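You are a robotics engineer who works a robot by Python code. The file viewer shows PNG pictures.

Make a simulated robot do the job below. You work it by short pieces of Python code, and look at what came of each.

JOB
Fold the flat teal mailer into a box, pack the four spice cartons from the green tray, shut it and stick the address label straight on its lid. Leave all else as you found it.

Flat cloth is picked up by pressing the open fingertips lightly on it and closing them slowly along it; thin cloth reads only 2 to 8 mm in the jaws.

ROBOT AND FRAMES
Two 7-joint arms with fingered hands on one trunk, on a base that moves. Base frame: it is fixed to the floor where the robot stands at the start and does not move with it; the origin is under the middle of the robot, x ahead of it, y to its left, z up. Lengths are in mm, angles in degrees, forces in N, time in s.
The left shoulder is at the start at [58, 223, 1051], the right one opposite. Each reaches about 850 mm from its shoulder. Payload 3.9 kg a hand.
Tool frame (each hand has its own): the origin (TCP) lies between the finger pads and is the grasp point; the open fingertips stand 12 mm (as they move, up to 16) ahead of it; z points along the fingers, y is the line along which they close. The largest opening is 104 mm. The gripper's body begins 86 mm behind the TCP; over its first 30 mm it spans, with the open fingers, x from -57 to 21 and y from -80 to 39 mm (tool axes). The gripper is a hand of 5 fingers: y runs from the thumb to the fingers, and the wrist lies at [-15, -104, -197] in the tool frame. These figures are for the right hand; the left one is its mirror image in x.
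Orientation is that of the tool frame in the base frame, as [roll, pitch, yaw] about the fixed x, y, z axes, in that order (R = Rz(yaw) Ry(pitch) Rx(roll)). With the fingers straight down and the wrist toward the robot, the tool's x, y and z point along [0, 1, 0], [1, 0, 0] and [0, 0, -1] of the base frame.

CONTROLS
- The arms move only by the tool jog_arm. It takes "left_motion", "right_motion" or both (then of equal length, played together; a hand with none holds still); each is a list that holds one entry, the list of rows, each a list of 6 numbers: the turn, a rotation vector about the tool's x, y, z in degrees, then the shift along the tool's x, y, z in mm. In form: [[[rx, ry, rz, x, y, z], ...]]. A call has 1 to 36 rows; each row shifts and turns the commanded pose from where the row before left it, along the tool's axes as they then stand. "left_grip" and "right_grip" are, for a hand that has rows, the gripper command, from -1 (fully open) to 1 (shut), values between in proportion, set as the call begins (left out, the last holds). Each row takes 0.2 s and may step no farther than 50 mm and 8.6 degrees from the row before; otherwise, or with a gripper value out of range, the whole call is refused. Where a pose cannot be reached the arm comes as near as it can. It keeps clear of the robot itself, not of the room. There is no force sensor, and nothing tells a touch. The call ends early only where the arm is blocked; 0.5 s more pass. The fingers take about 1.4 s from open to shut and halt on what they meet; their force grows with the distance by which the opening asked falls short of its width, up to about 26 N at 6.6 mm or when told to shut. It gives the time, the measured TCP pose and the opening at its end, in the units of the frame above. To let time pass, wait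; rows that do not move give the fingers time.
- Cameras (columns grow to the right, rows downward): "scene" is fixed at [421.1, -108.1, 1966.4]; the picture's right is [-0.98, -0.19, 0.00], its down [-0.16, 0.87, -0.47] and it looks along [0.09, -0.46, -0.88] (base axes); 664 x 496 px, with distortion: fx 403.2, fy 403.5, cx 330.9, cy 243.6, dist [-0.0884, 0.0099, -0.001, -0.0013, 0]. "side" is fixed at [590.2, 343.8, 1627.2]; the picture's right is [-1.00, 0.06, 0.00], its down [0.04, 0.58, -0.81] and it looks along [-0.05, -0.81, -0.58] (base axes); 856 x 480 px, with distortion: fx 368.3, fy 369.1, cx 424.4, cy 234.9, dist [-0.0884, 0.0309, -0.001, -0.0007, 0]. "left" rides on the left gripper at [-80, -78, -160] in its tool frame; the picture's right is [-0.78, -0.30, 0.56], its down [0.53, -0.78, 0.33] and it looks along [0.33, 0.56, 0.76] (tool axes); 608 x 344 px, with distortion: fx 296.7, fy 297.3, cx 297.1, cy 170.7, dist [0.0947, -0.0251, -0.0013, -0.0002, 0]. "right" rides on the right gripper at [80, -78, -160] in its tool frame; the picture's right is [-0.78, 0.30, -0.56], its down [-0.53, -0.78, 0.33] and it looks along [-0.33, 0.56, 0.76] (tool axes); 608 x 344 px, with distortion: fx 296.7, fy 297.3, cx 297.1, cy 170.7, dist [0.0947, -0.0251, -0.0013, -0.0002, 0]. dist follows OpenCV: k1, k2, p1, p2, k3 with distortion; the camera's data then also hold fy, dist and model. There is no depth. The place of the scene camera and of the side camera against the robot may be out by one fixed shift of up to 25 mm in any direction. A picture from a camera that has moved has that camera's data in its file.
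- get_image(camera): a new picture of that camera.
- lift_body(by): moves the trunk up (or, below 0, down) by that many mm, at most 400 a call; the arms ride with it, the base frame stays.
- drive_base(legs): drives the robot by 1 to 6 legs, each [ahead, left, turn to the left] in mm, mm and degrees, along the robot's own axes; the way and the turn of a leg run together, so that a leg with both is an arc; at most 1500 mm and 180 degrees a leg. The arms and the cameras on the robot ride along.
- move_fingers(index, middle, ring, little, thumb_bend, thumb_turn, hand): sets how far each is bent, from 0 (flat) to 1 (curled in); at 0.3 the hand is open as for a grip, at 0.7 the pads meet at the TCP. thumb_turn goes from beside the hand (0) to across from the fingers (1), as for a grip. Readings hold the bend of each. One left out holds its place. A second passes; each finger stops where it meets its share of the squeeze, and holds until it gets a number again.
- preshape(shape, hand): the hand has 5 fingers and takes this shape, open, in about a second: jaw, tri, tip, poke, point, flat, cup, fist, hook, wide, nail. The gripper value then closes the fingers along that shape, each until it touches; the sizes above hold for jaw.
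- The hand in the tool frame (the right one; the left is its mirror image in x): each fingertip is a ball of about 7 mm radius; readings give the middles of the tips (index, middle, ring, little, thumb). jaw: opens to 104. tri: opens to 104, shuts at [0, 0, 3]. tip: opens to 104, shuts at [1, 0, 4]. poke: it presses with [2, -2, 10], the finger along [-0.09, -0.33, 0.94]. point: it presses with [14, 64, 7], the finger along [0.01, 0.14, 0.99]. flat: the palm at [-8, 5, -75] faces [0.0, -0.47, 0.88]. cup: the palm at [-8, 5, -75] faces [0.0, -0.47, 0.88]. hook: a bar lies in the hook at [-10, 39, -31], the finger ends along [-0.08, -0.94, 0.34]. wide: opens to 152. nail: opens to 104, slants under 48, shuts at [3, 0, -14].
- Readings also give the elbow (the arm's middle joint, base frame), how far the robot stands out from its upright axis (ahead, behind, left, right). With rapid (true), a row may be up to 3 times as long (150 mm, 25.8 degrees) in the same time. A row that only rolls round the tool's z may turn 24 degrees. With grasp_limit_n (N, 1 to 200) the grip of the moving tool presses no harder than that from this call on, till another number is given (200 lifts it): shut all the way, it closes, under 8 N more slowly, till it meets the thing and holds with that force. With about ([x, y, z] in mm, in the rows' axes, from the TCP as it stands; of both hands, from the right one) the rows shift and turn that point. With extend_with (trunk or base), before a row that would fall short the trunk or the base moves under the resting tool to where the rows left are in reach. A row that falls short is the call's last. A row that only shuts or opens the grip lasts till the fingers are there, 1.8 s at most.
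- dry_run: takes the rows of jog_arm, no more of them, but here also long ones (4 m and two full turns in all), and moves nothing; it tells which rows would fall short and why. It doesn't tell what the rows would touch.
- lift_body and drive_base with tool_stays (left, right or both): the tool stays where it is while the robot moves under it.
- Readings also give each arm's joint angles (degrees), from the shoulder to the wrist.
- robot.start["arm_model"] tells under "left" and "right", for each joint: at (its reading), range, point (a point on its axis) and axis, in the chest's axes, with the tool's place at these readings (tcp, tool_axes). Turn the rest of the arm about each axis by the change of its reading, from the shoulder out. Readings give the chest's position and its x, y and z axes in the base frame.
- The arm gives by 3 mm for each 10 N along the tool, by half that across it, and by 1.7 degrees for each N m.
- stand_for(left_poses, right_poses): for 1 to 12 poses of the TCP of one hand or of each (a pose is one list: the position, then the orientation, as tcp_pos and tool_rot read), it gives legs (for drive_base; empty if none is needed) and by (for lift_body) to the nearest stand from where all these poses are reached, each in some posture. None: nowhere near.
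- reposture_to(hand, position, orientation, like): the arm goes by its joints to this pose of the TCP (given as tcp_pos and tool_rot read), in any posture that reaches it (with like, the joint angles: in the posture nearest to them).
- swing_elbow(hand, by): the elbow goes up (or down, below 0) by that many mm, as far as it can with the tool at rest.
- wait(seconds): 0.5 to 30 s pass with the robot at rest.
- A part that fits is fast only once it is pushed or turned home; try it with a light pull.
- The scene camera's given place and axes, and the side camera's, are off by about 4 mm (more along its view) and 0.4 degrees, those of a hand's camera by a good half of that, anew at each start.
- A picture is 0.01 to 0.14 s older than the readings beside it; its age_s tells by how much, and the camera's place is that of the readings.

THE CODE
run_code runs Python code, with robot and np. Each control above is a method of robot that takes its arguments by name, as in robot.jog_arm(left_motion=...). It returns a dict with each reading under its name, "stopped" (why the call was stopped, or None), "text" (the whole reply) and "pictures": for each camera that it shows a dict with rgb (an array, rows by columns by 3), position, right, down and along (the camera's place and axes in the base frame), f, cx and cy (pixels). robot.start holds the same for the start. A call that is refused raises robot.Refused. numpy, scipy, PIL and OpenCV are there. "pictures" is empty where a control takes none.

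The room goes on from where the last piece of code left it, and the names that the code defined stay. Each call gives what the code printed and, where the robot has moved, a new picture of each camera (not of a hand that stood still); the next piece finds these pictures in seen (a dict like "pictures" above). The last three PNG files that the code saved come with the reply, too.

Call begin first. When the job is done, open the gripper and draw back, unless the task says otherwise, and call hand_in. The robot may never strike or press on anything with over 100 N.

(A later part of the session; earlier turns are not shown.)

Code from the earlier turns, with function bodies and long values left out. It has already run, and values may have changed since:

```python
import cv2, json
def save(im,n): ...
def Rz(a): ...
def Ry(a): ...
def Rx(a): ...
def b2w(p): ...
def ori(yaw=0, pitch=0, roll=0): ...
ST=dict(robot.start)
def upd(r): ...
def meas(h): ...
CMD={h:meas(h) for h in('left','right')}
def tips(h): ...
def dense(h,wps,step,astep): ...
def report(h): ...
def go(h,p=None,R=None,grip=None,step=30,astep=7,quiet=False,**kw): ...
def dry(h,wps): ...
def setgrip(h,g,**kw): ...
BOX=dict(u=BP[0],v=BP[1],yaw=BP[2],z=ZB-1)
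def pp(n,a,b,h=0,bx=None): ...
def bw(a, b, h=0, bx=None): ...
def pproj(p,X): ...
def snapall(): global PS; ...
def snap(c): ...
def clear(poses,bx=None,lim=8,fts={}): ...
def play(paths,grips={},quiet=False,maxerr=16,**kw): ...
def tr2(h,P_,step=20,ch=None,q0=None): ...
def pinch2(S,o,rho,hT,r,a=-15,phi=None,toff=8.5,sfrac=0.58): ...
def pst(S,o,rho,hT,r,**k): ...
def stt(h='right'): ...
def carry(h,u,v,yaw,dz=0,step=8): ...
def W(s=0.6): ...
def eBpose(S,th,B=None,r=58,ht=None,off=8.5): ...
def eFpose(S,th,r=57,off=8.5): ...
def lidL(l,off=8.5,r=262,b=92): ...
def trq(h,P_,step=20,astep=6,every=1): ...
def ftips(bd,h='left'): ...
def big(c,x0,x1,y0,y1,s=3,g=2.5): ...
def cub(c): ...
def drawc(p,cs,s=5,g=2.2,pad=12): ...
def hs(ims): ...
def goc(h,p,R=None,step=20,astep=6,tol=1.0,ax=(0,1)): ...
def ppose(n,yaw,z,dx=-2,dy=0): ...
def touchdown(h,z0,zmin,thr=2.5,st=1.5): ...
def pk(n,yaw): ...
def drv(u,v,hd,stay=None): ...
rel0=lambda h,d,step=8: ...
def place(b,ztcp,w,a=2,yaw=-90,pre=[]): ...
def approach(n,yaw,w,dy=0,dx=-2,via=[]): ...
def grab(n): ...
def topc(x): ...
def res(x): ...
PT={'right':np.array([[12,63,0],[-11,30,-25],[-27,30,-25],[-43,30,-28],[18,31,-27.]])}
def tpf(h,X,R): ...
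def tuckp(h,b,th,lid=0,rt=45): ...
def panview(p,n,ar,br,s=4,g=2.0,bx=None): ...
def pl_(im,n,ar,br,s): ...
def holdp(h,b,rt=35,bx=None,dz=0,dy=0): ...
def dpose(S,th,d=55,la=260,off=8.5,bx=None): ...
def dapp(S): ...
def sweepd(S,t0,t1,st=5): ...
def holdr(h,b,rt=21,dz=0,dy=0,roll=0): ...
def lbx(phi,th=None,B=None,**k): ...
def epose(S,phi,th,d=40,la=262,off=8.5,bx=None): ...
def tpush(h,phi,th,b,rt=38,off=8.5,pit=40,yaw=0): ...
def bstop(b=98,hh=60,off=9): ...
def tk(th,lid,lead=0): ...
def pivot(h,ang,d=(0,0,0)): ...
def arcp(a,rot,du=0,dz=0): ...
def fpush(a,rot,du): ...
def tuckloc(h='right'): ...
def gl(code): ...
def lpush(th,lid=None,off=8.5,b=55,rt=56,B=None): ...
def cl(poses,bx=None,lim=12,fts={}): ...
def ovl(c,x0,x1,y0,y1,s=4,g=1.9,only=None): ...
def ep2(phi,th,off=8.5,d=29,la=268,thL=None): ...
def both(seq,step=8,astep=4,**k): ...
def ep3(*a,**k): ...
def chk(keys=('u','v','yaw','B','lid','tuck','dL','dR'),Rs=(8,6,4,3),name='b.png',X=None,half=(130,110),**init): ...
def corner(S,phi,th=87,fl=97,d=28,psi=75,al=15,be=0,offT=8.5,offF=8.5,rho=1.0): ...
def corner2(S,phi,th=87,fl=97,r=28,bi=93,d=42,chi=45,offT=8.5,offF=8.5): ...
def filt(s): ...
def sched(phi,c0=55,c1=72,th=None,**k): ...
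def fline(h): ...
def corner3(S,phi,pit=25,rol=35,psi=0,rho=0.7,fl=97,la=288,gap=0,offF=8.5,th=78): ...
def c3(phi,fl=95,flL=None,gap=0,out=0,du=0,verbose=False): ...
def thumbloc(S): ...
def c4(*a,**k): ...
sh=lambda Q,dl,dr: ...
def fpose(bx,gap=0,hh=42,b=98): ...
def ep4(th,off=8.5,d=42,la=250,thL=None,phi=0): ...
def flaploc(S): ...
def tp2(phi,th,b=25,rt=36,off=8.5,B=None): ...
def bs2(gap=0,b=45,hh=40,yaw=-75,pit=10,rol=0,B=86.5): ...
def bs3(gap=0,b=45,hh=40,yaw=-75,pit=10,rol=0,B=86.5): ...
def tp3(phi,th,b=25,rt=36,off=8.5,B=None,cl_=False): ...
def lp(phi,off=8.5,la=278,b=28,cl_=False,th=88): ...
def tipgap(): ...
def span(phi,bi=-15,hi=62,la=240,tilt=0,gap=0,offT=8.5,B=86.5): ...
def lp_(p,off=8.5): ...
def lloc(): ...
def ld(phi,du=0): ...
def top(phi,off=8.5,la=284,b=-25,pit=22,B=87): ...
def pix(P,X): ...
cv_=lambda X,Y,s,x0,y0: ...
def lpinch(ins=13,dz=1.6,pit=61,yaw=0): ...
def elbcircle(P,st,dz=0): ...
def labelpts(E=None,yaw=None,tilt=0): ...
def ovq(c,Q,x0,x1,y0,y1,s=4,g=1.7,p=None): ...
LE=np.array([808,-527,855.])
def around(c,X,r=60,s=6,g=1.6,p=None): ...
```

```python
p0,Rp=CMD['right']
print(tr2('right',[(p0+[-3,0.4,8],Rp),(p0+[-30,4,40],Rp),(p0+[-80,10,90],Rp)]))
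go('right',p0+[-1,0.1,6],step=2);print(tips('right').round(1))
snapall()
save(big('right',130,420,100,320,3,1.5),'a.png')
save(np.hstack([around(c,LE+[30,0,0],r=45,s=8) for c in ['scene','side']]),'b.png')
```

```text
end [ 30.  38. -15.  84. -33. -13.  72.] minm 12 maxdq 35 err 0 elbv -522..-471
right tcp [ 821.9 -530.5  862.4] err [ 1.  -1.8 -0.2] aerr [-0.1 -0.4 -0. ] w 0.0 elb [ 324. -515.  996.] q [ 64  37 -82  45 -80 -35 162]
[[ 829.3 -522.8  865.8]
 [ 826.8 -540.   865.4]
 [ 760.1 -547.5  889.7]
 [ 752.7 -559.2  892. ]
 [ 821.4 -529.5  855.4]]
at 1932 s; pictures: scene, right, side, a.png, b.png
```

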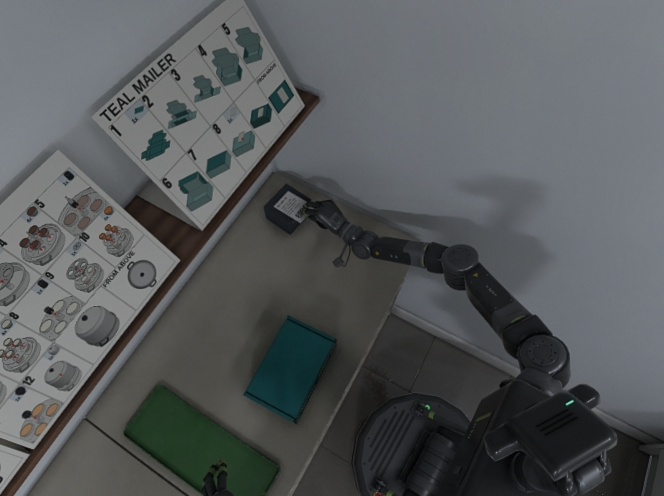

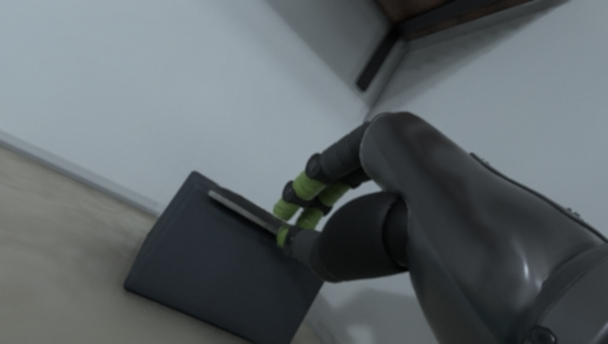

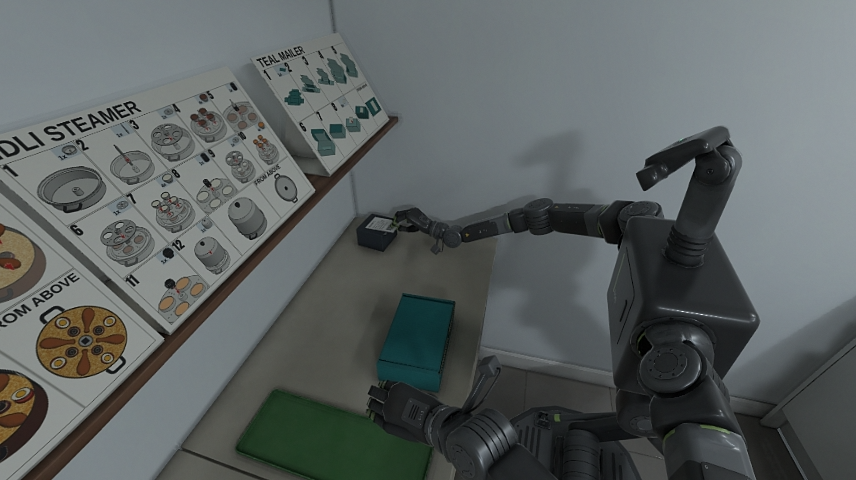

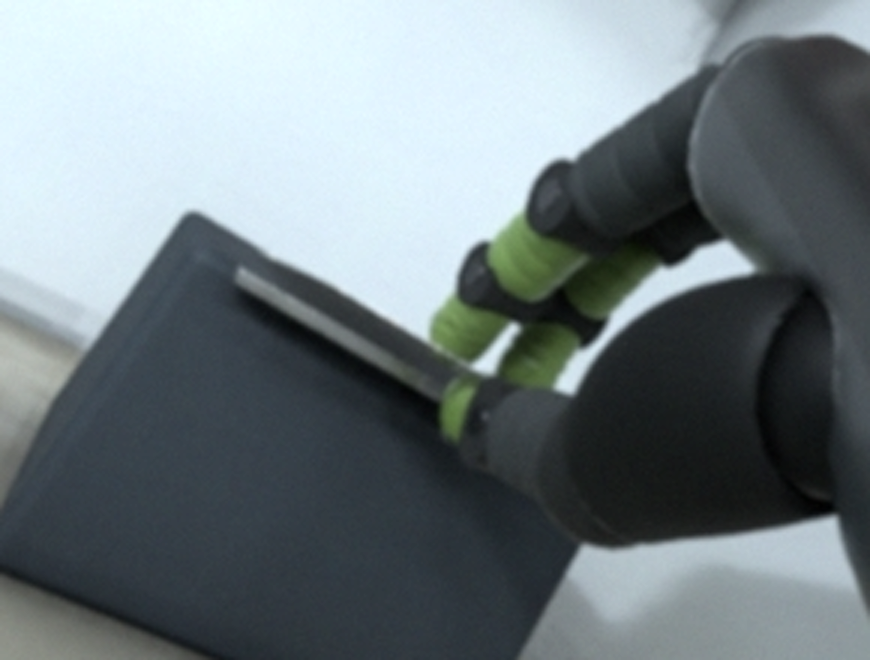

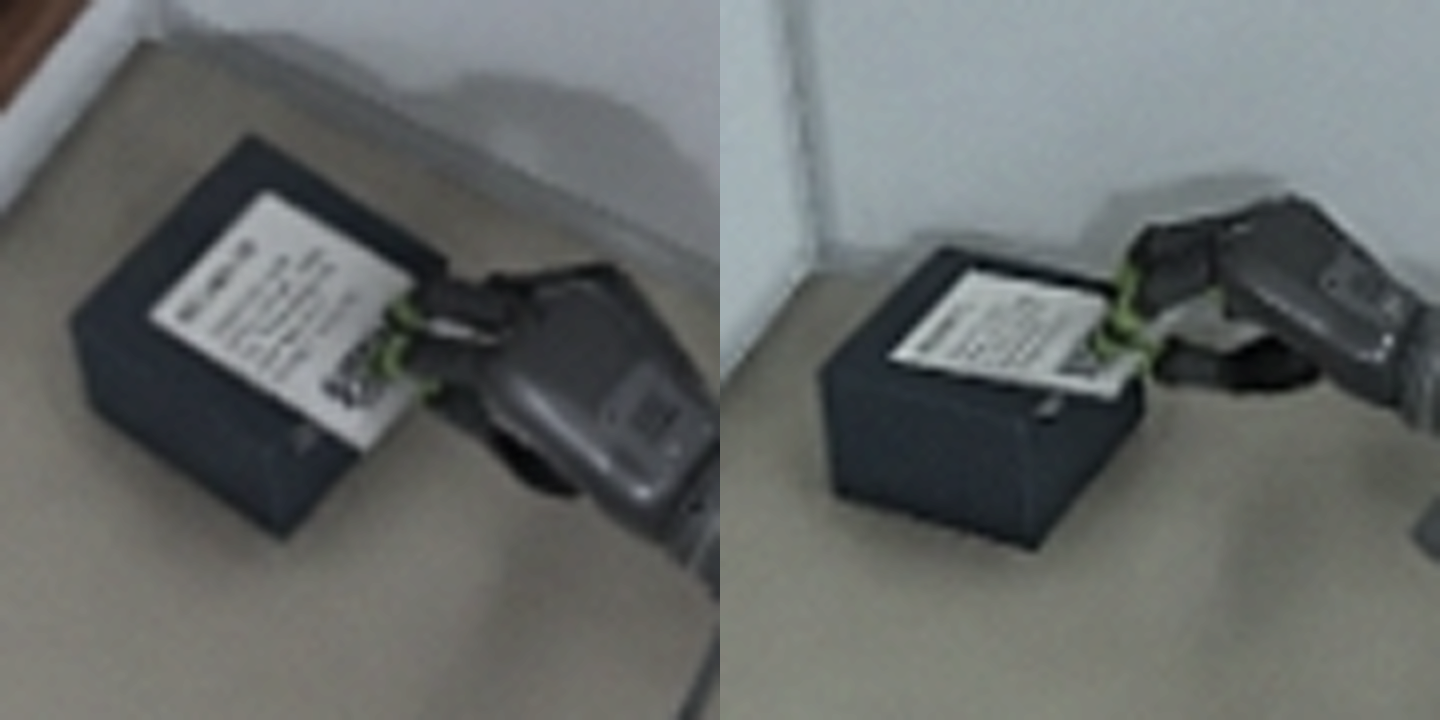

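```python
print(tr2('right',[(p0+[-8,1,28],Rp)]))
go('right',p0+[-8,1,28],step=3);print(tips('right').round(1))
snapall()
save(big('right',100,420,100,340,3,1.5),'a.png')
save(np.hstack([around(c,LE+[30,0,10],r=45,s=8) for c in ['scene','side']]),'b.png')
```

```text
end [ 54.  39. -58.  53. -87. -25. 151.] minm 15 maxdq 17 err 0 elbv -519..-515
right tcp [ 813.5 -526.8  884.6] err [-0.4  1.1  0. ] aerr [-0.  -0.2 -0. ] w 0.0 elb [ 313. -532. 1008.] q [ 65  42 -82  53 -73 -34 154]
[[ 819.5 -519.4  886. ]
 [ 817.4 -536.5  888. ]
 [ 751.8 -543.8  912.1]
 [ 744.4 -555.5  914.5]
 [ 813.  -525.8  877.6]]
at 1937 s; pictures: scene, right, side, a.png, b.png
```

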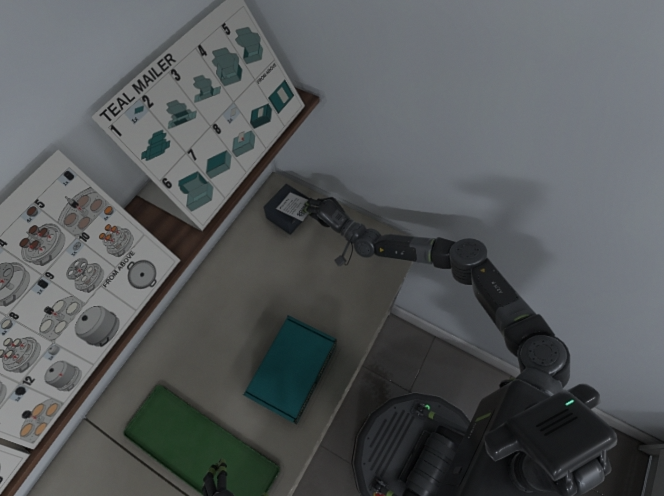

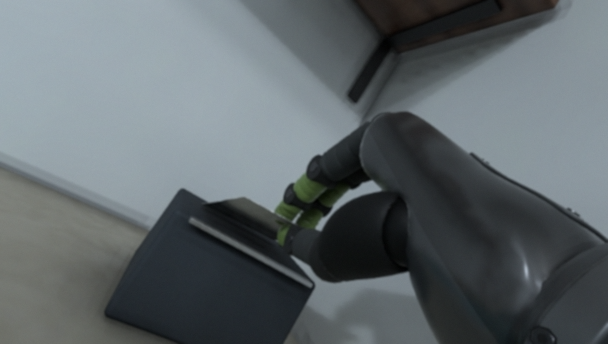

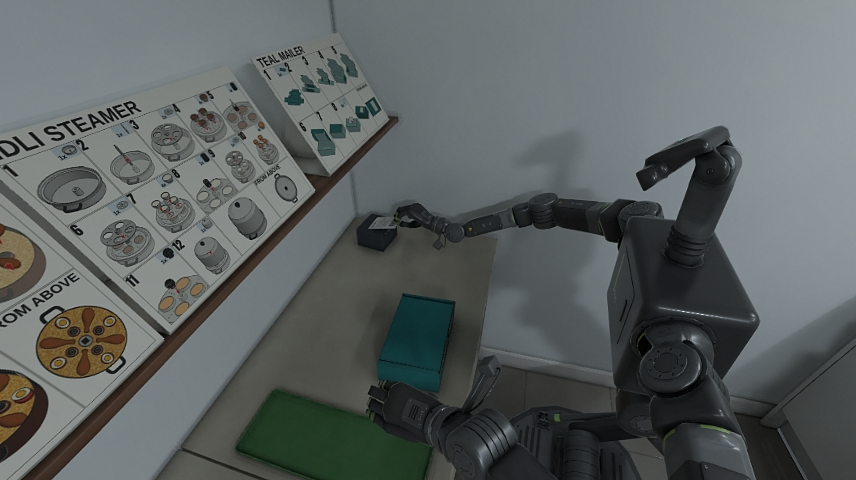

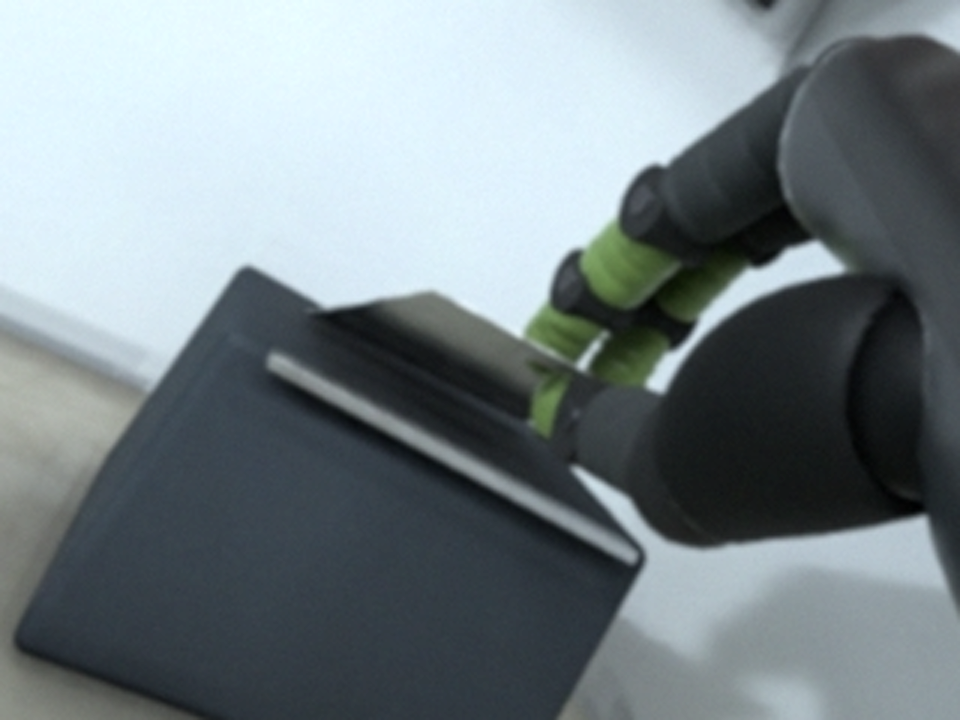

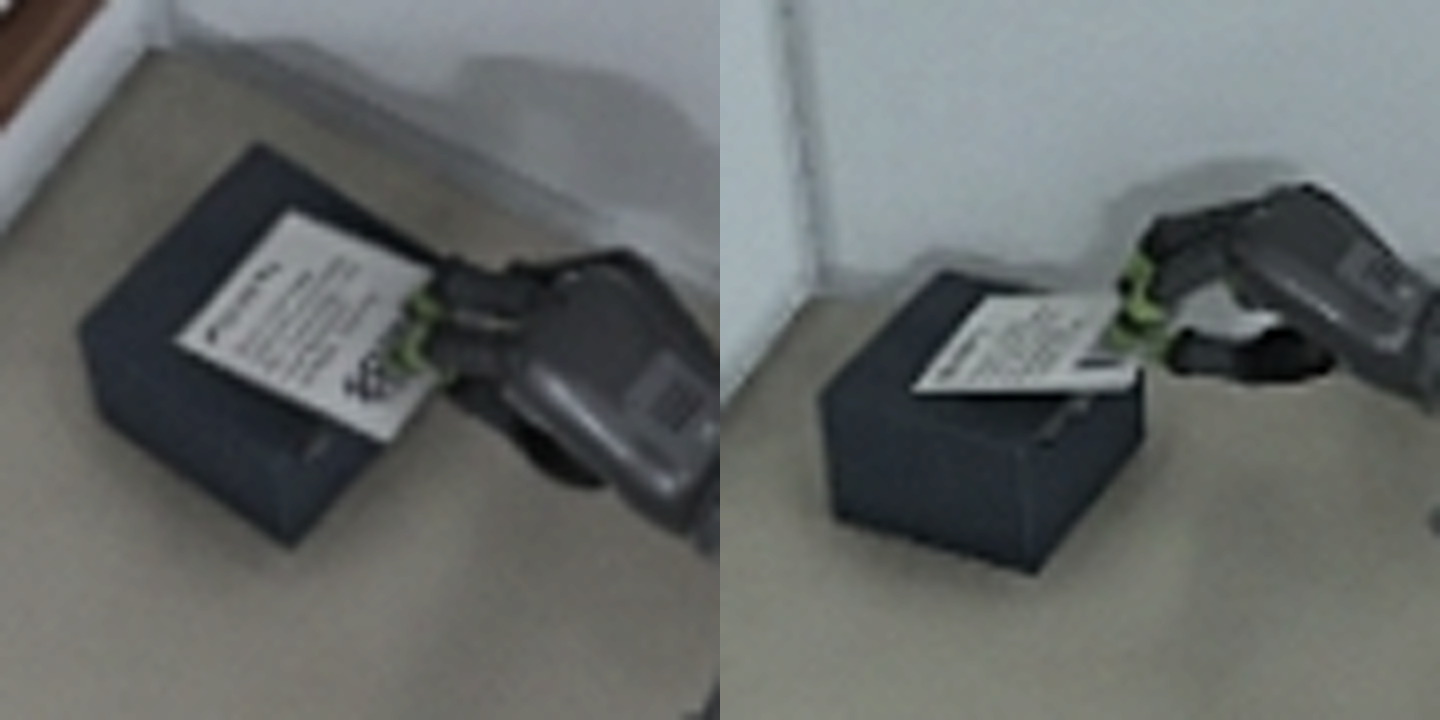

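```python
wps=[(p0+[-20,2.6,55],Rp),(p0+[-35,5,85],Rp)]
print(tr2('right',wps));dry('right',wps)
play({'right':dense('right',wps,4,3)});print(tips('right').round(1))
snapall()
save(big('right',100,420,100,340,3,1.5),'a.png')
save(np.hstack([around(c,meas('right')[0]+[20,0,-20],r=45,s=8) for c in ['scene','side']]),'b.png')
```

```text
end [ 39.  33. -18.  71. -45.  -7.  81.] minm 27 maxdq 41 err 0 elbv -523..-479
every row is in reach
right fingertips at the last pose, as now bent (base frame): [[590.0, -741.0, 944.0], [582.0, -757.0, 945.0], [517.0, -743.0, 970.0], [507.0, -751.0, 972.0], [581.0, -746.0, 935.0]]
right tcp [ 787.2 -525.   942.1] err [ 0.3 -1.1  0.5] aerr [-0.  -0.2 -0. ] w 0.0 elb [ 277. -571. 1031.] q [ 66  51 -78  71 -57 -33 136]
[[ 793.2 -517.3  944.3]
 [ 791.1 -534.7  945.5]
 [ 725.5 -542.   969.6]
 [ 718.1 -553.7  972. ]
 [ 787.4 -525.3  935.4]]
at 1943 s; pictures: scene, right, side, a.png, b.png
```

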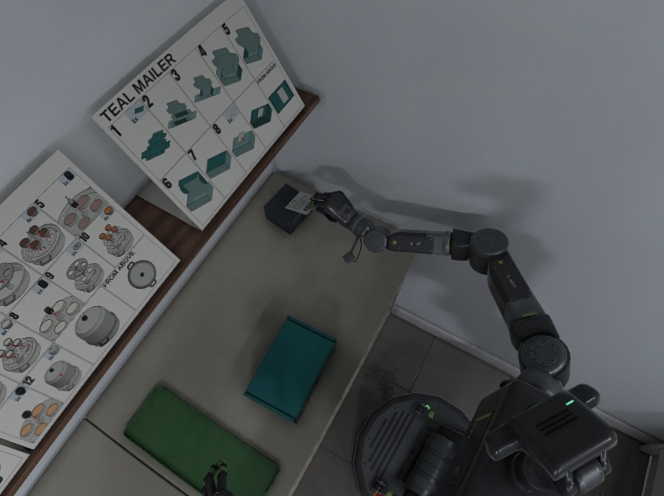

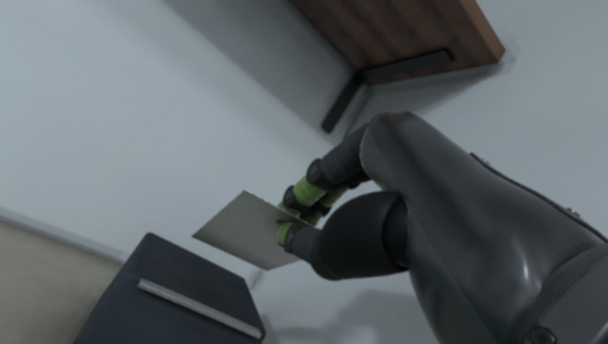

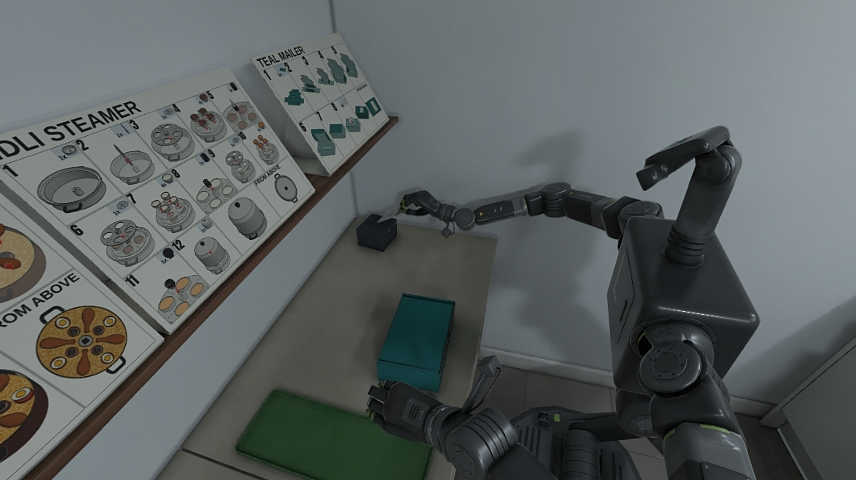

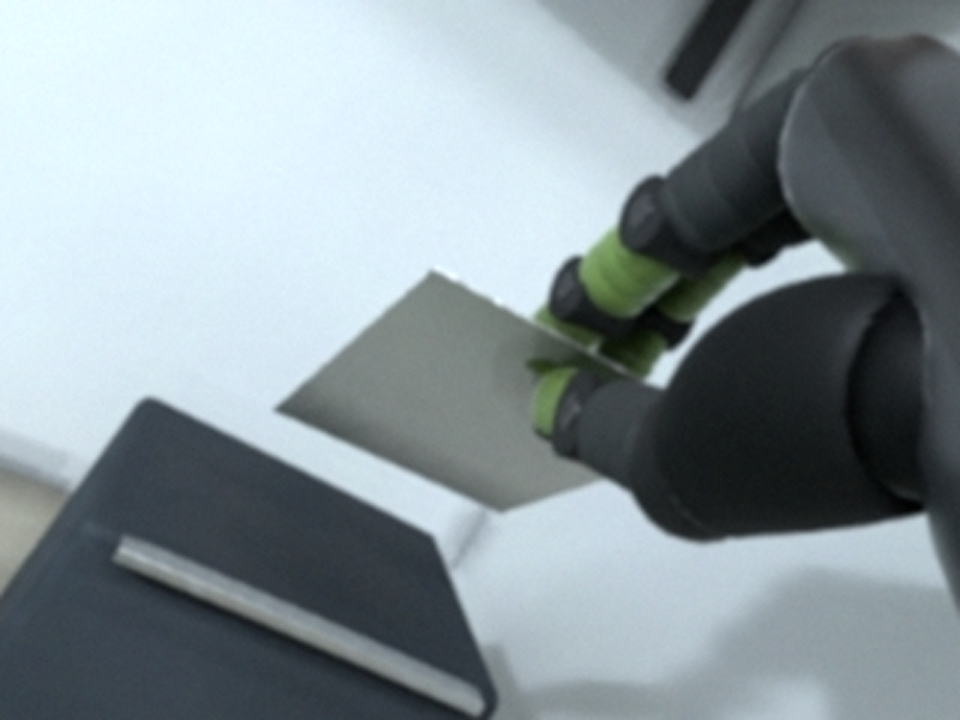

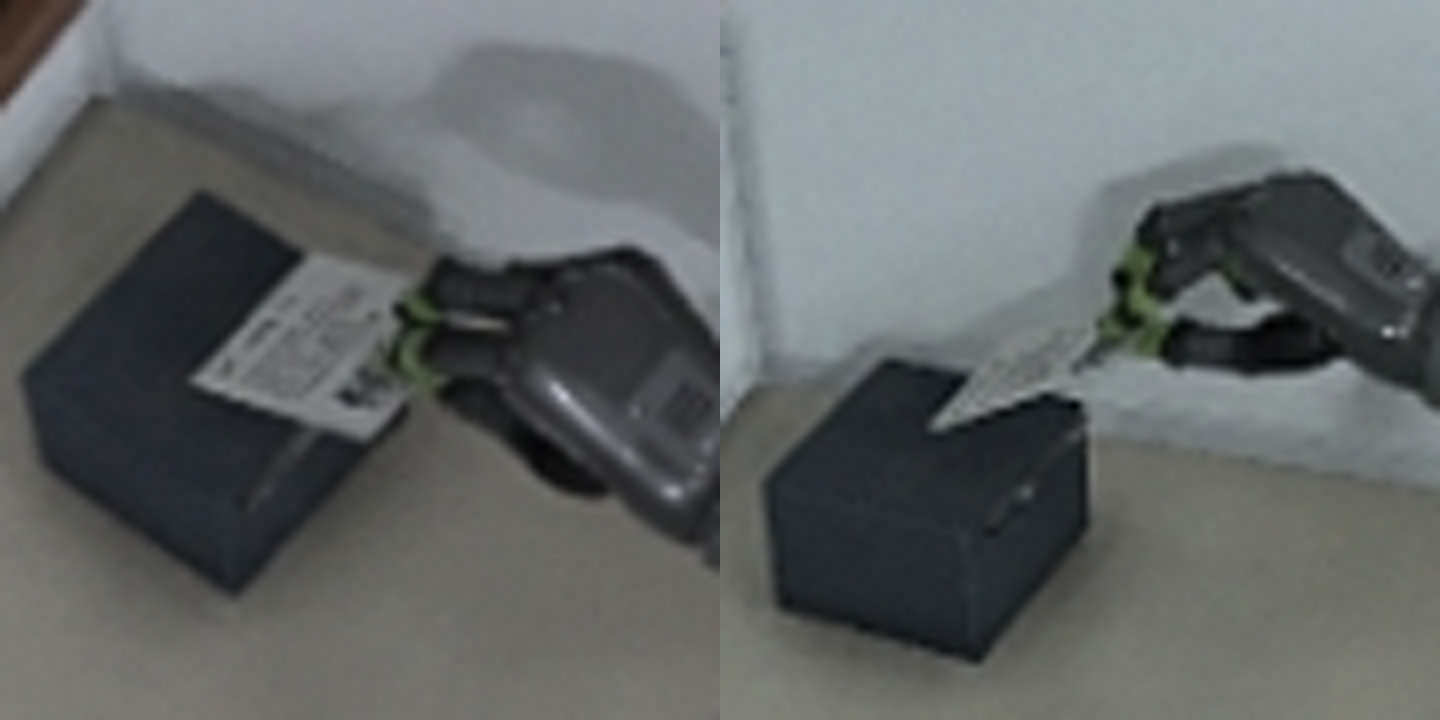

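```python
from scipy.optimize import least_squares
LC=np.array([(114,38,0),(114,-38,0),(0,-38,0),(0,38,0)],float)  # FL,FR,NR,NL in label frame (origin near-edge centre)
def lpose(x): return x[:3],Rz(x[3])@Ry(x[4])@Rx(x[5])
def lcorn(x):
    E,R=lpose(x);return E+LC@R.T
def lfit(obs,edges,x0,w={'right':1,'left':1,'scene':0.5,'side':0.5},PSx=None,prior=None):
    P=PSx or PS
    def res(x):
        Q=lcorn(x);r=[]
        for c,i,uv in obs: r+=list((pproj(P[c],Q[i:i+1])[0][0]-uv)*w[c])
        for c,i,j,uv in edges:
            pts=pproj(P[c],np.linspace(Q[i],Q[j],41))[0]
            k=np.argmin(np.linalg.norm(pts-uv,axis=1));k=min(k,39)
            d=pts[k+1]-pts[k];n=np.array([-d[1],d[0]])/np.linalg.norm(d)
            r.append(n@(np.array(uv)-pts[k])*w[c])
        if prior is not None: r+=list(prior(x))
        return np.array(r)
    s=least_squares(res,x0);return s.x,s.fun
f3=lambda x,y:(100+(x+.5)/3-.5,100+(y+.5)/3-.5)
obs=[('right',3,f3(432,270)),('right',0,f3(274,409)),('right',1,f3(502,512))]
edges=[('right',3,2,f3(600,355)),('right',1,2,f3(600,483))]
x,r=lfit(obs,edges,np.array([775,-523,950,-7.5,35,0.]));print(x.round(1),r.round(1))
E,R=lpose(x);print('tips in label frame',((tips('right')-E)@R).round(1)[[0,1,4]])
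p,Rt=meas('right');print('label in tool',((E-p)@Rt).round(1),(Rt.T@R).round(3))
Q=lcorn(x)
save(ovq('right',Q,170,330,170,290,6,1.5),'a.png')
save(np.hstack([ovq('scene',Q,270,340,170,240,10,1.6),ovq('side',Q,360,430,180,250,10,1.6)]),'b.png')
```

```text
[ 771.3 -518.8  946.8  -11.3   31.1   -4. ] [ 0.4 -0.5 -0.3  0.2  0.6  0.1 -0.8  0.5]
tips in label frame [[ 19.4   5.2   9.1]
 [ 19.9 -12.4   9.7]
 [ 20.5  -3.1  -1.2]]
label in tool [  4.   -3.8 -16.7] [[-0.1  1.   0. ]
 [-0.  -0.   1. ]
 [ 1.   0.1  0. ]]
at 1943 s; pictures: a.png, b.png
```

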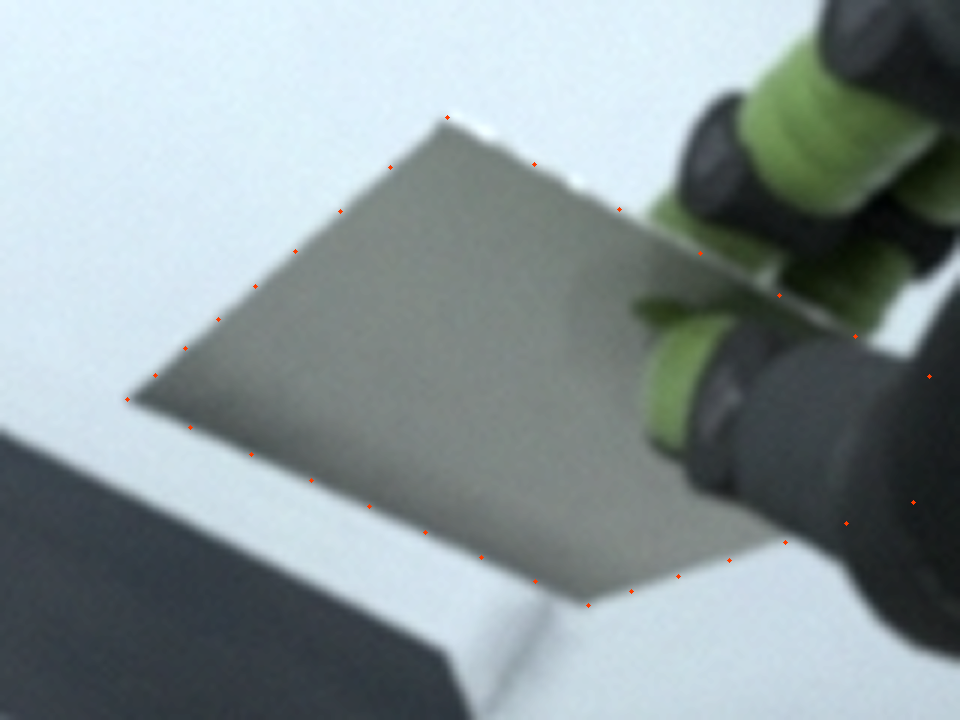

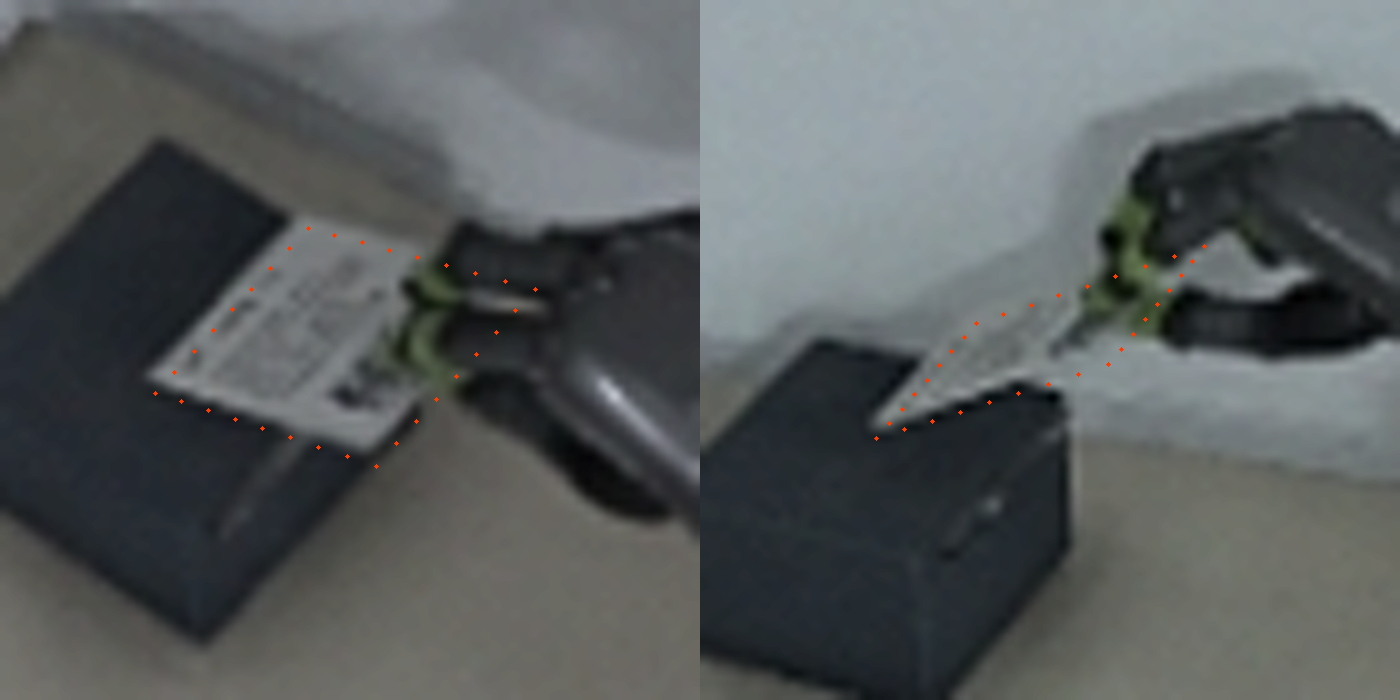

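```python
def avgpic(c,n=6):
    ims=[snap(c)['rgb'].astype(float) for i in range(n)];return np.mean(ims,0)
im=PS['scene']['rgb'][55:175,205:310];im2=PS['side']['rgb'][80:150,325:392]
a=np.clip(cv2.resize(im,None,fx=8,fy=8,interpolation=cv2.INTER_CUBIC)*1.8,0,255).astype(np.uint8)
b=np.clip(cv2.resize(im2,(919,960),interpolation=cv2.INTER_CUBIC)*1.8,0,255).astype(np.uint8)
save(np.hstack([a,b]),'a.png')
print(BOX)
```

```text
{'u': 609.2, 'v': -94.4, 'yaw': 2.3, 'z': 784.9, 'F': 89, 'eFL': 90, 'eFR': 90, 'tp': 0, 'B': 87.5, 'lid': 94, 'tuck': 88, 'dR': 91, 'dL': 92, 'eBR': 90, 'oR': 89.5, 'sR': 90, 'iR': 90, 'eBL': 90, 'oL': 89.5, 'sL': 90, 'iL': 90}
at 1943 s; pictures: a.png
```

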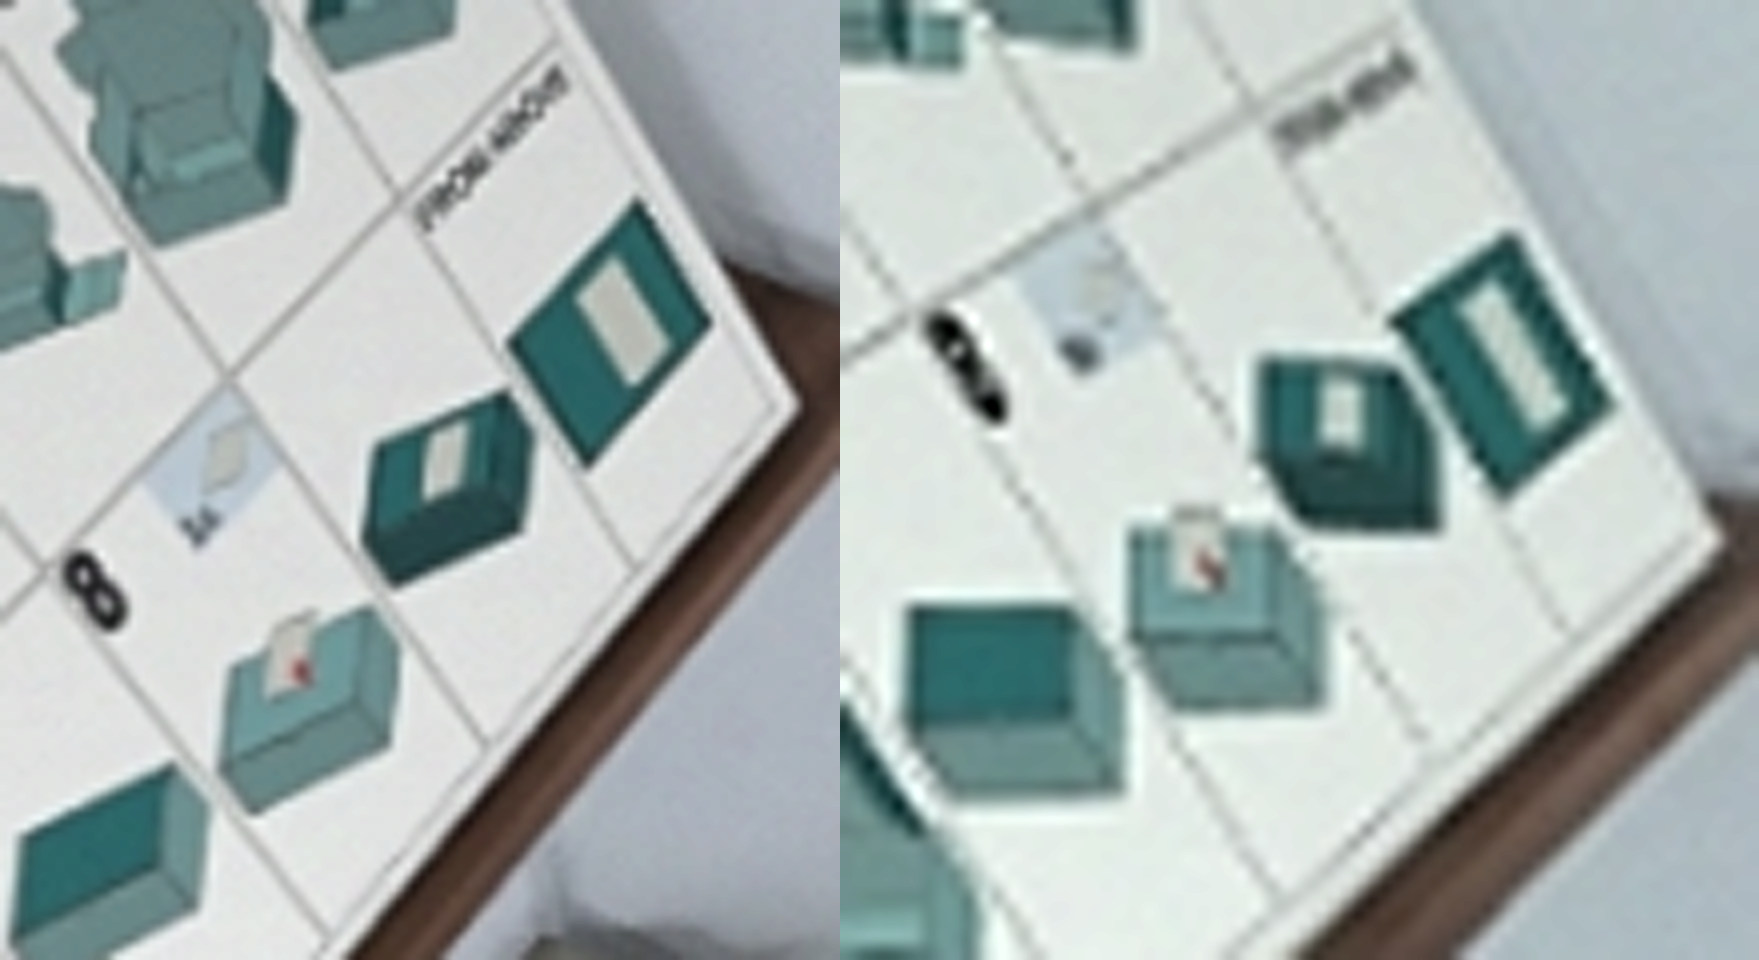

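```python
H=cv2.getPerspectiveTransform(np.float32([(506,342),(640,198),(712,320),(587,470)]),np.float32([(77,121),(77,-121),(-77,-121),(-77,121)]))
print(cv2.perspectiveTransform(np.float32([[(574,291),(606,256),(669,349),(634,389)]]),H).round(0))
H=cv2.getPerspectiveTransform(np.float32([(1388,320),(1513,230),(1616,405),(1503,500)]),np.float32([(77,121),(77,-121),(-77,-121),(-77,121)]))
print(cv2.perspectiveTransform(np.float32([[(1460,307),(1495,285),(1570,412),(1538,437)]]),H).round(0))
# joint fit of label in hand, with scene corners and tip constraint
f10=lambda x,y,x0,y0:(x0+(x+.5)/10-.5,y0+(y+.5)/10-.5)
obs2=obs+[('scene',0,f10(147,376,270,170)),('scene',1,f10(297,215,270,170)),('scene',3,f10(367,452,270,170)),('side',0,f10(872-700,432,360,180))]
T=tips('right')[[0,1,4]]
def pri(x):
    E,R=lpose(x);t=((T-E)@R)[:,2];return [((t[0]+t[1])/2+t[2])*0.3]
x,r=lfit(obs2,edges,x,prior=pri);print(x.round(1),r.round(1))
E,R=lpose(x);print('tips in label frame',((T-E)@R).round(1))
p,Rt=meas('right');LT=((E-p)@Rt,Rt.T@R);np.set_printoptions(precision=3);print(LT);np.set_printoptions(precision=1)
for pit in (65,70,75):
    wps=[(np.array([740,-440,960.]),ori(-5,63,0)),(np.array([640,-260,960.]),ori(0,pit,0)),(np.array([575,-115,940.]),ori(5,pit,0)),(np.array([575,-115,895.]),ori(5,pit,0))]
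    print(pit,tr2('right',wps))
dry('right',wps)
```

```text
[[[ 61.  18.]
  [ 61. -41.]
  [-60. -49.]
  [-59.  18.]]]
[[[ 55.  17.]
  [ 52. -49.]
  [-58. -47.]
  [-57.  20.]]]
[ 776.1 -520.7  946.6  -11.5   31.6   -3.7] [ 0.5 -0.6  0.5  0.5 -0.   0.2  0.   0.4  0.2  0.3 -0.1  0.1 -0.3  0.2 -0.9  1.2  1.1]
tips in label frame [[ 14.9   6.3   6.8]
 [ 15.5 -11.2   7.5]
 [ 16.1  -2.   -3.4]]
(array([  2.785,  -1.564, -12.265]), array([[-0.059,  0.998,  0.028],
       [-0.051, -0.032,  0.998],
       [ 0.997,  0.058,  0.052]]))
65 end [ 18.  16. -56. 111. -72. -50.  81.] minm 25 maxdq 38 err 0 elbv -541..-387
70 end [ 19.  17. -58. 108. -81. -51.  90.] minm 28 maxdq 38 err 0 elbv -541..-391
75 end [ 22.  19. -63. 105. -88. -56.  99.] minm 31 maxdq 38 err 0 elbv -541..-396
every row is in reach
right fingertips at the last pose, as now bent (base frame): [[515.0, -285.0, 898.0], [511.0, -301.0, 899.0], [441.0, -301.0, 908.0], [432.0, -312.0, 909.0], [510.0, -292.0, 889.0]]
at 1945 s; pictures: scene, side
```

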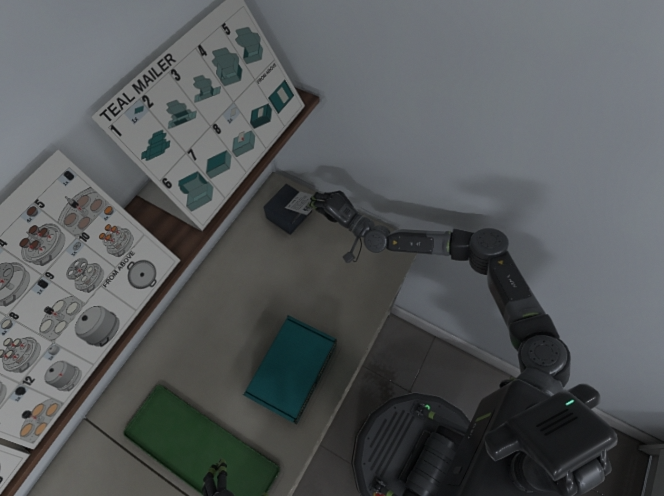

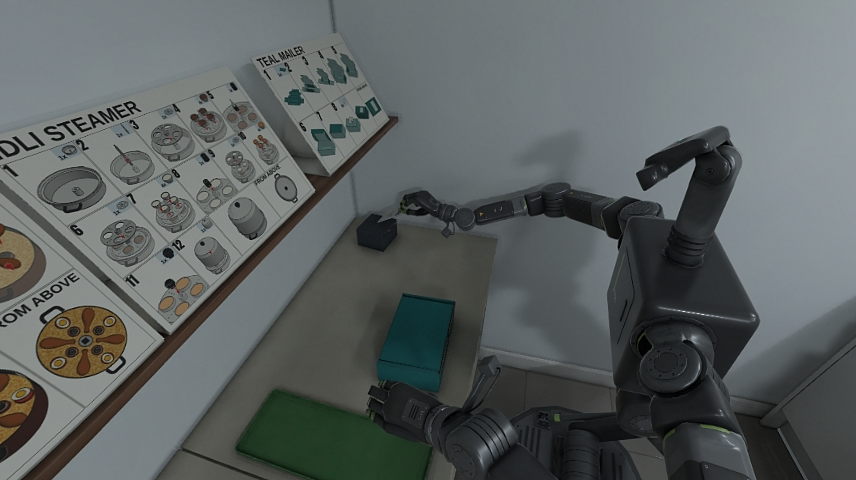

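```python
go('right',[780,-470,950],ori(-7.5,62,0),step=8,astep=2)
if b2w(ST['right_elbow'])[1]>-578:
    go('right',[750,-380,958],ori(-5,64,0),step=10,astep=2)
print(tips('right').round(1)[[0,1,4]])
def lnow():
    p,Rt=meas('right');E=p+Rt@LT[0];R=Rt@LT[1];return E,R,E+LC@R.T
snapall();save(ovq('right',lnow()[2],170,330,170,290,6,1.5),'a.png')
```

```text
right tcp [ 781.  -472.4  950.7] err [ 1.  -2.4  0.7] aerr [ 0.1 -0.2 -0.2] w 0.0 elb [ 281. -567. 1027.] q [ 66  50 -79  80 -49 -40 125]
right tcp [ 749.  -379.7  957.9] err [-1.   0.3 -0.1] aerr [-0.1  0.  -0. ] w 0.0 elb [ 293. -559. 1022.] q [ 65  48 -81  92 -45 -51 115]
[[ 756.1 -371.1  960.1]
 [ 753.2 -389.2  961.6]
 [ 749.7 -380.   951.2]]
at 1952 s; pictures: scene, right, side, a.png
```

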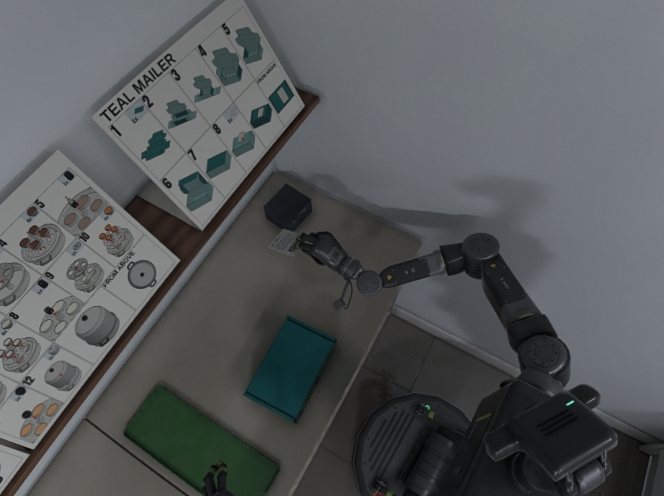

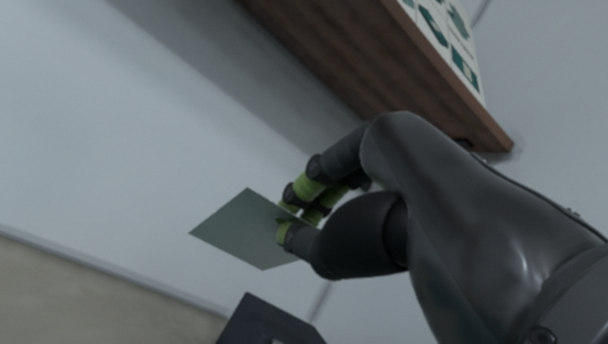

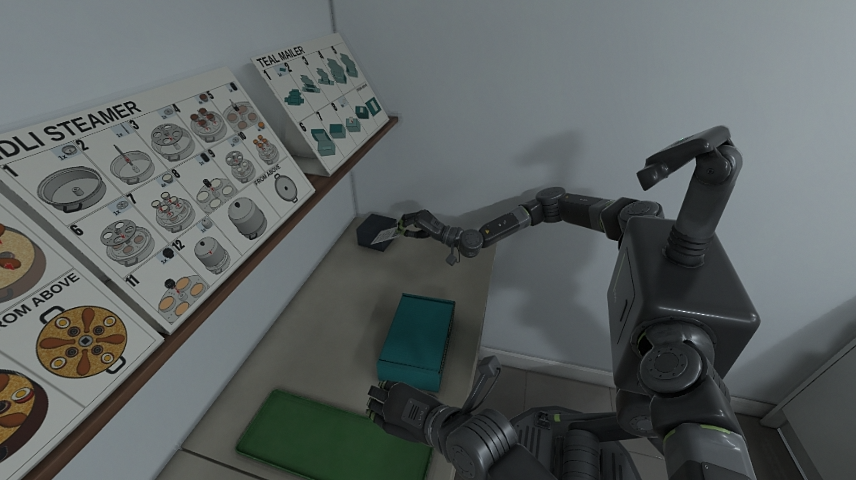

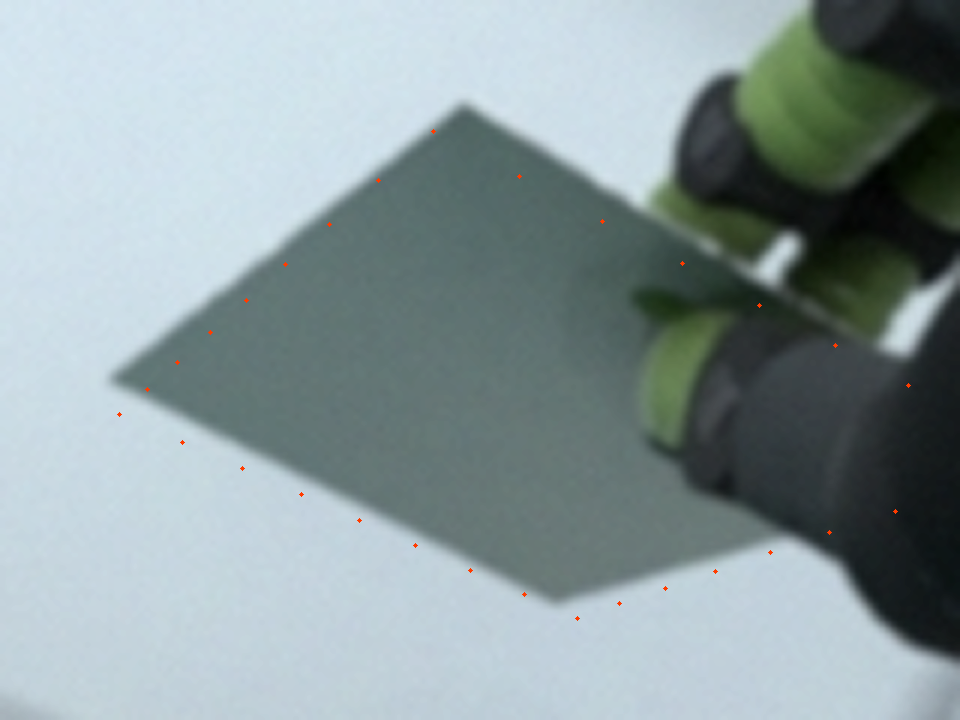

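```python
print(PT)
print('lid top z',[pp('lid',a,-12,-1.5).round(1) for a in (155,170,227,285,300)])
def rpose(far,tilt,yaw,roll=0):
    # right tool pose that puts the label's far-edge centre at 'far'
    R=Rz(yaw)@Ry(tilt)@Rx(roll);E=np.array(far,float)-R@[114,0,0];Rt=R@LT[1].T
    return E-Rt@LT[0],Rt
FAR=bw(57,-12,0);FAR[2]=860.5;print(FAR)
PR=rpose(FAR,20,BOX['yaw']);print(PR[0])
print(tr2('right',[(np.array([660,-250,965.]),PR[1]),(PR[0]+[0,0,45],PR[1]),PR,(PR[0]+[-70,0,0],PR[1])]))
print(clear({'right':PR},lim=20))
PIN=bw(48,-12,0);PIN[2]=870.5
for yw in(-30,-45,-60):
  for pit,rol in((15,0),(25,0),(20,-15)):
    PL=tpf('left',PIN,ori(yw,pit,rol))
    print(yw,pit,rol,PL[0].round(0),tr2('left',[(PL[0]+[0,90,70],PL[1]),PL]),clear({'left':PL,'right':PR},lim=12,fts={'left':PT['left']}))
```

```text
{'right': array([[ 13.9,  62.9,   0.1],
       [ -9.5,  -6.5, -58.2],
       [-25.5, -10.4, -62.1],
       [-37.2,  -9.9, -66.9],
       [ 18.3,  30.3, -27.1]]), 'left': array([[-13.9,  63. ,   0. ],
       [ 10.5,  -7.7, -57. ],
       [ 25. ,  -8.6, -63. ],
       [ 37.3, -10.5, -67.3],
       [-18.5,  30.8, -26.4]])}
lid top z [array([ 686.4, -103.3,  862.8]), array([ 671.4, -103.9,  862.4]), array([ 614.5, -106.2,  860.9]), array([ 556.6, -108.5,  859.4]), array([ 541.6, -109.1,  859. ])]
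[ 666.6 -104.1  860.5]
[ 572.  -110.   897.3]
end [ 12.  20. -65. 115. -92. -58.  94.] minm 29 maxdq 25 err 0 elbv -533..-390
r.th-F:12 r.th-lid:19 r.th-tuck:19
-30 15 0 [612. -62. 854.] end [ 56.  37. -65. 112.  28. -61.  45.] minm 18 maxdq 5 err 0 elbv 300..457 l.f0-lid:0 HANDS th-f0:14
-30 25 0 [615. -64. 844.] end [ 42.  36. -54. 113.  14. -53.  42.] minm 17 maxdq 7 err 0 elbv 297..458 l.f0-lid:0 l.f2-lid:11 l.f1-lid:11 l.th-lid:3 HANDS th-f0:20
-30 20 -15 [610. -68. 846.] end [ 44.  38. -53. 110.  32. -48.  44.] minm 19 maxdq 4 err 0 elbv 309..458 l.f0-lid:0 l.f2-lid:6 l.f1-lid:9 l.th-lid:10 HANDS th-f0:19
-45 15 0 [624. -52. 854.] end [ 55.  40. -58. 105.  48. -50.  18.] minm 20 maxdq 5 err 0 elbv 312..457 l.f0-lid:0 HANDS th-f0:30
-45 25 0 [627. -54. 844.] end [ 43.  39. -50. 106.  42. -40.  14.] minm 19 maxdq 5 err 0 elbv 314..458 l.f0-lid:0 l.f2-lid:10 l.f1-lid:10 l.th-lid:3 HANDS th-f0:35
-45 20 -15 [621. -57. 846.] end [ 45.  39. -48. 100.  62. -43.   9.] minm 20 maxdq 5 err 0 elbv 311..458 l.f0-lid:0 l.f2-lid:5 l.f1-lid:8 l.th-lid:10 HANDS th-f0:35
-60 15 0 [639. -45. 854.] end [ 54.  37. -52.  94.  72. -51. -16.] minm 21 maxdq 6 err 0 elbv 302..457 l.f0-lid:0 HANDS th-f0:46
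-60 25 0 [641. -48. 844.] end [ 41.  34. -39.  94.  73. -47. -28.] minm 20 maxdq 8 err 0 elbv 290..458 l.f0-lid:0 l.f2-lid:10 l.f1-lid:10 l.th-lid:3 HANDS th-f0:48
-60 20 -15 [635. -49. 846.] end [ 46.  32. -38.  87.  83. -56. -24.] minm 21 maxdq 7 err 0 elbv 278..457 l.f3-lid:11 l.f2-lid:5 l.f0-lid:0 l.f1-lid:8 l.th-lid:9 HANDS th-f0:51
at 1952 s; pictures: none, as the robot has not moved
```

```python
upd(robot.preshape(shape='point',hand='left'))
RL=ori(-60,15,0)
PLw=tpf('left',PIN+[5,75,50],RL)
PRw=(PR[0]+[0,0,35],PR[1])
mid={'left':((CMD['left'][0]+PLw[0])/2+[0,0,15],ori(-35,15,-12)),'right':(np.array([660,-245,955.]),PR[1])}
print(clear({'left':PLw,'right':PRw},lim=20))
print(tr2('left',[mid['left'],PLw]))
both([mid,{'left':PLw,'right':PRw}],step=14,astep=5)
print(tips('right').round(1)[[0,1,4]],tips('left')[0].round(1))
snapall();Q=lnow()[2]
save(ovq('right',Q,170,330,170,290,6,1.5),'a.png')
save(ovq('left',Q,0,608,0,344,2,1.8),'b.png')
```

```text
HANDS f0-f0:96
end [ 56.  46. -46.  96.  84. -56. -23.] minm 21 maxdq 6 err 0 elbv 345..457
left tcp [643.9  30.  906.9] err [-0.4 -0.2  2.7] aerr [-0.3 -0.1 -0.3] w 96.0 elb [ 343.  355. 1012.] q [ 59  49 -52  96  87 -53 -23]
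right tcp [ 572.1 -111.3  933.9] err [ 0.1 -1.3  1.6] aerr [ 0.1 -0.3 -0. ] w 0.0 elb [ 307. -443.  914.] q [ 49  24 -90 111 -66 -81  98]
[[ 576.2 -102.5  937.2]
 [ 577.2 -120.2  937.9]
 [ 571.5 -111.2  927.1]] [661.6 -30.1 923.3]
at 1961 s; pictures: scene, right, left, side, a.png, b.png
```

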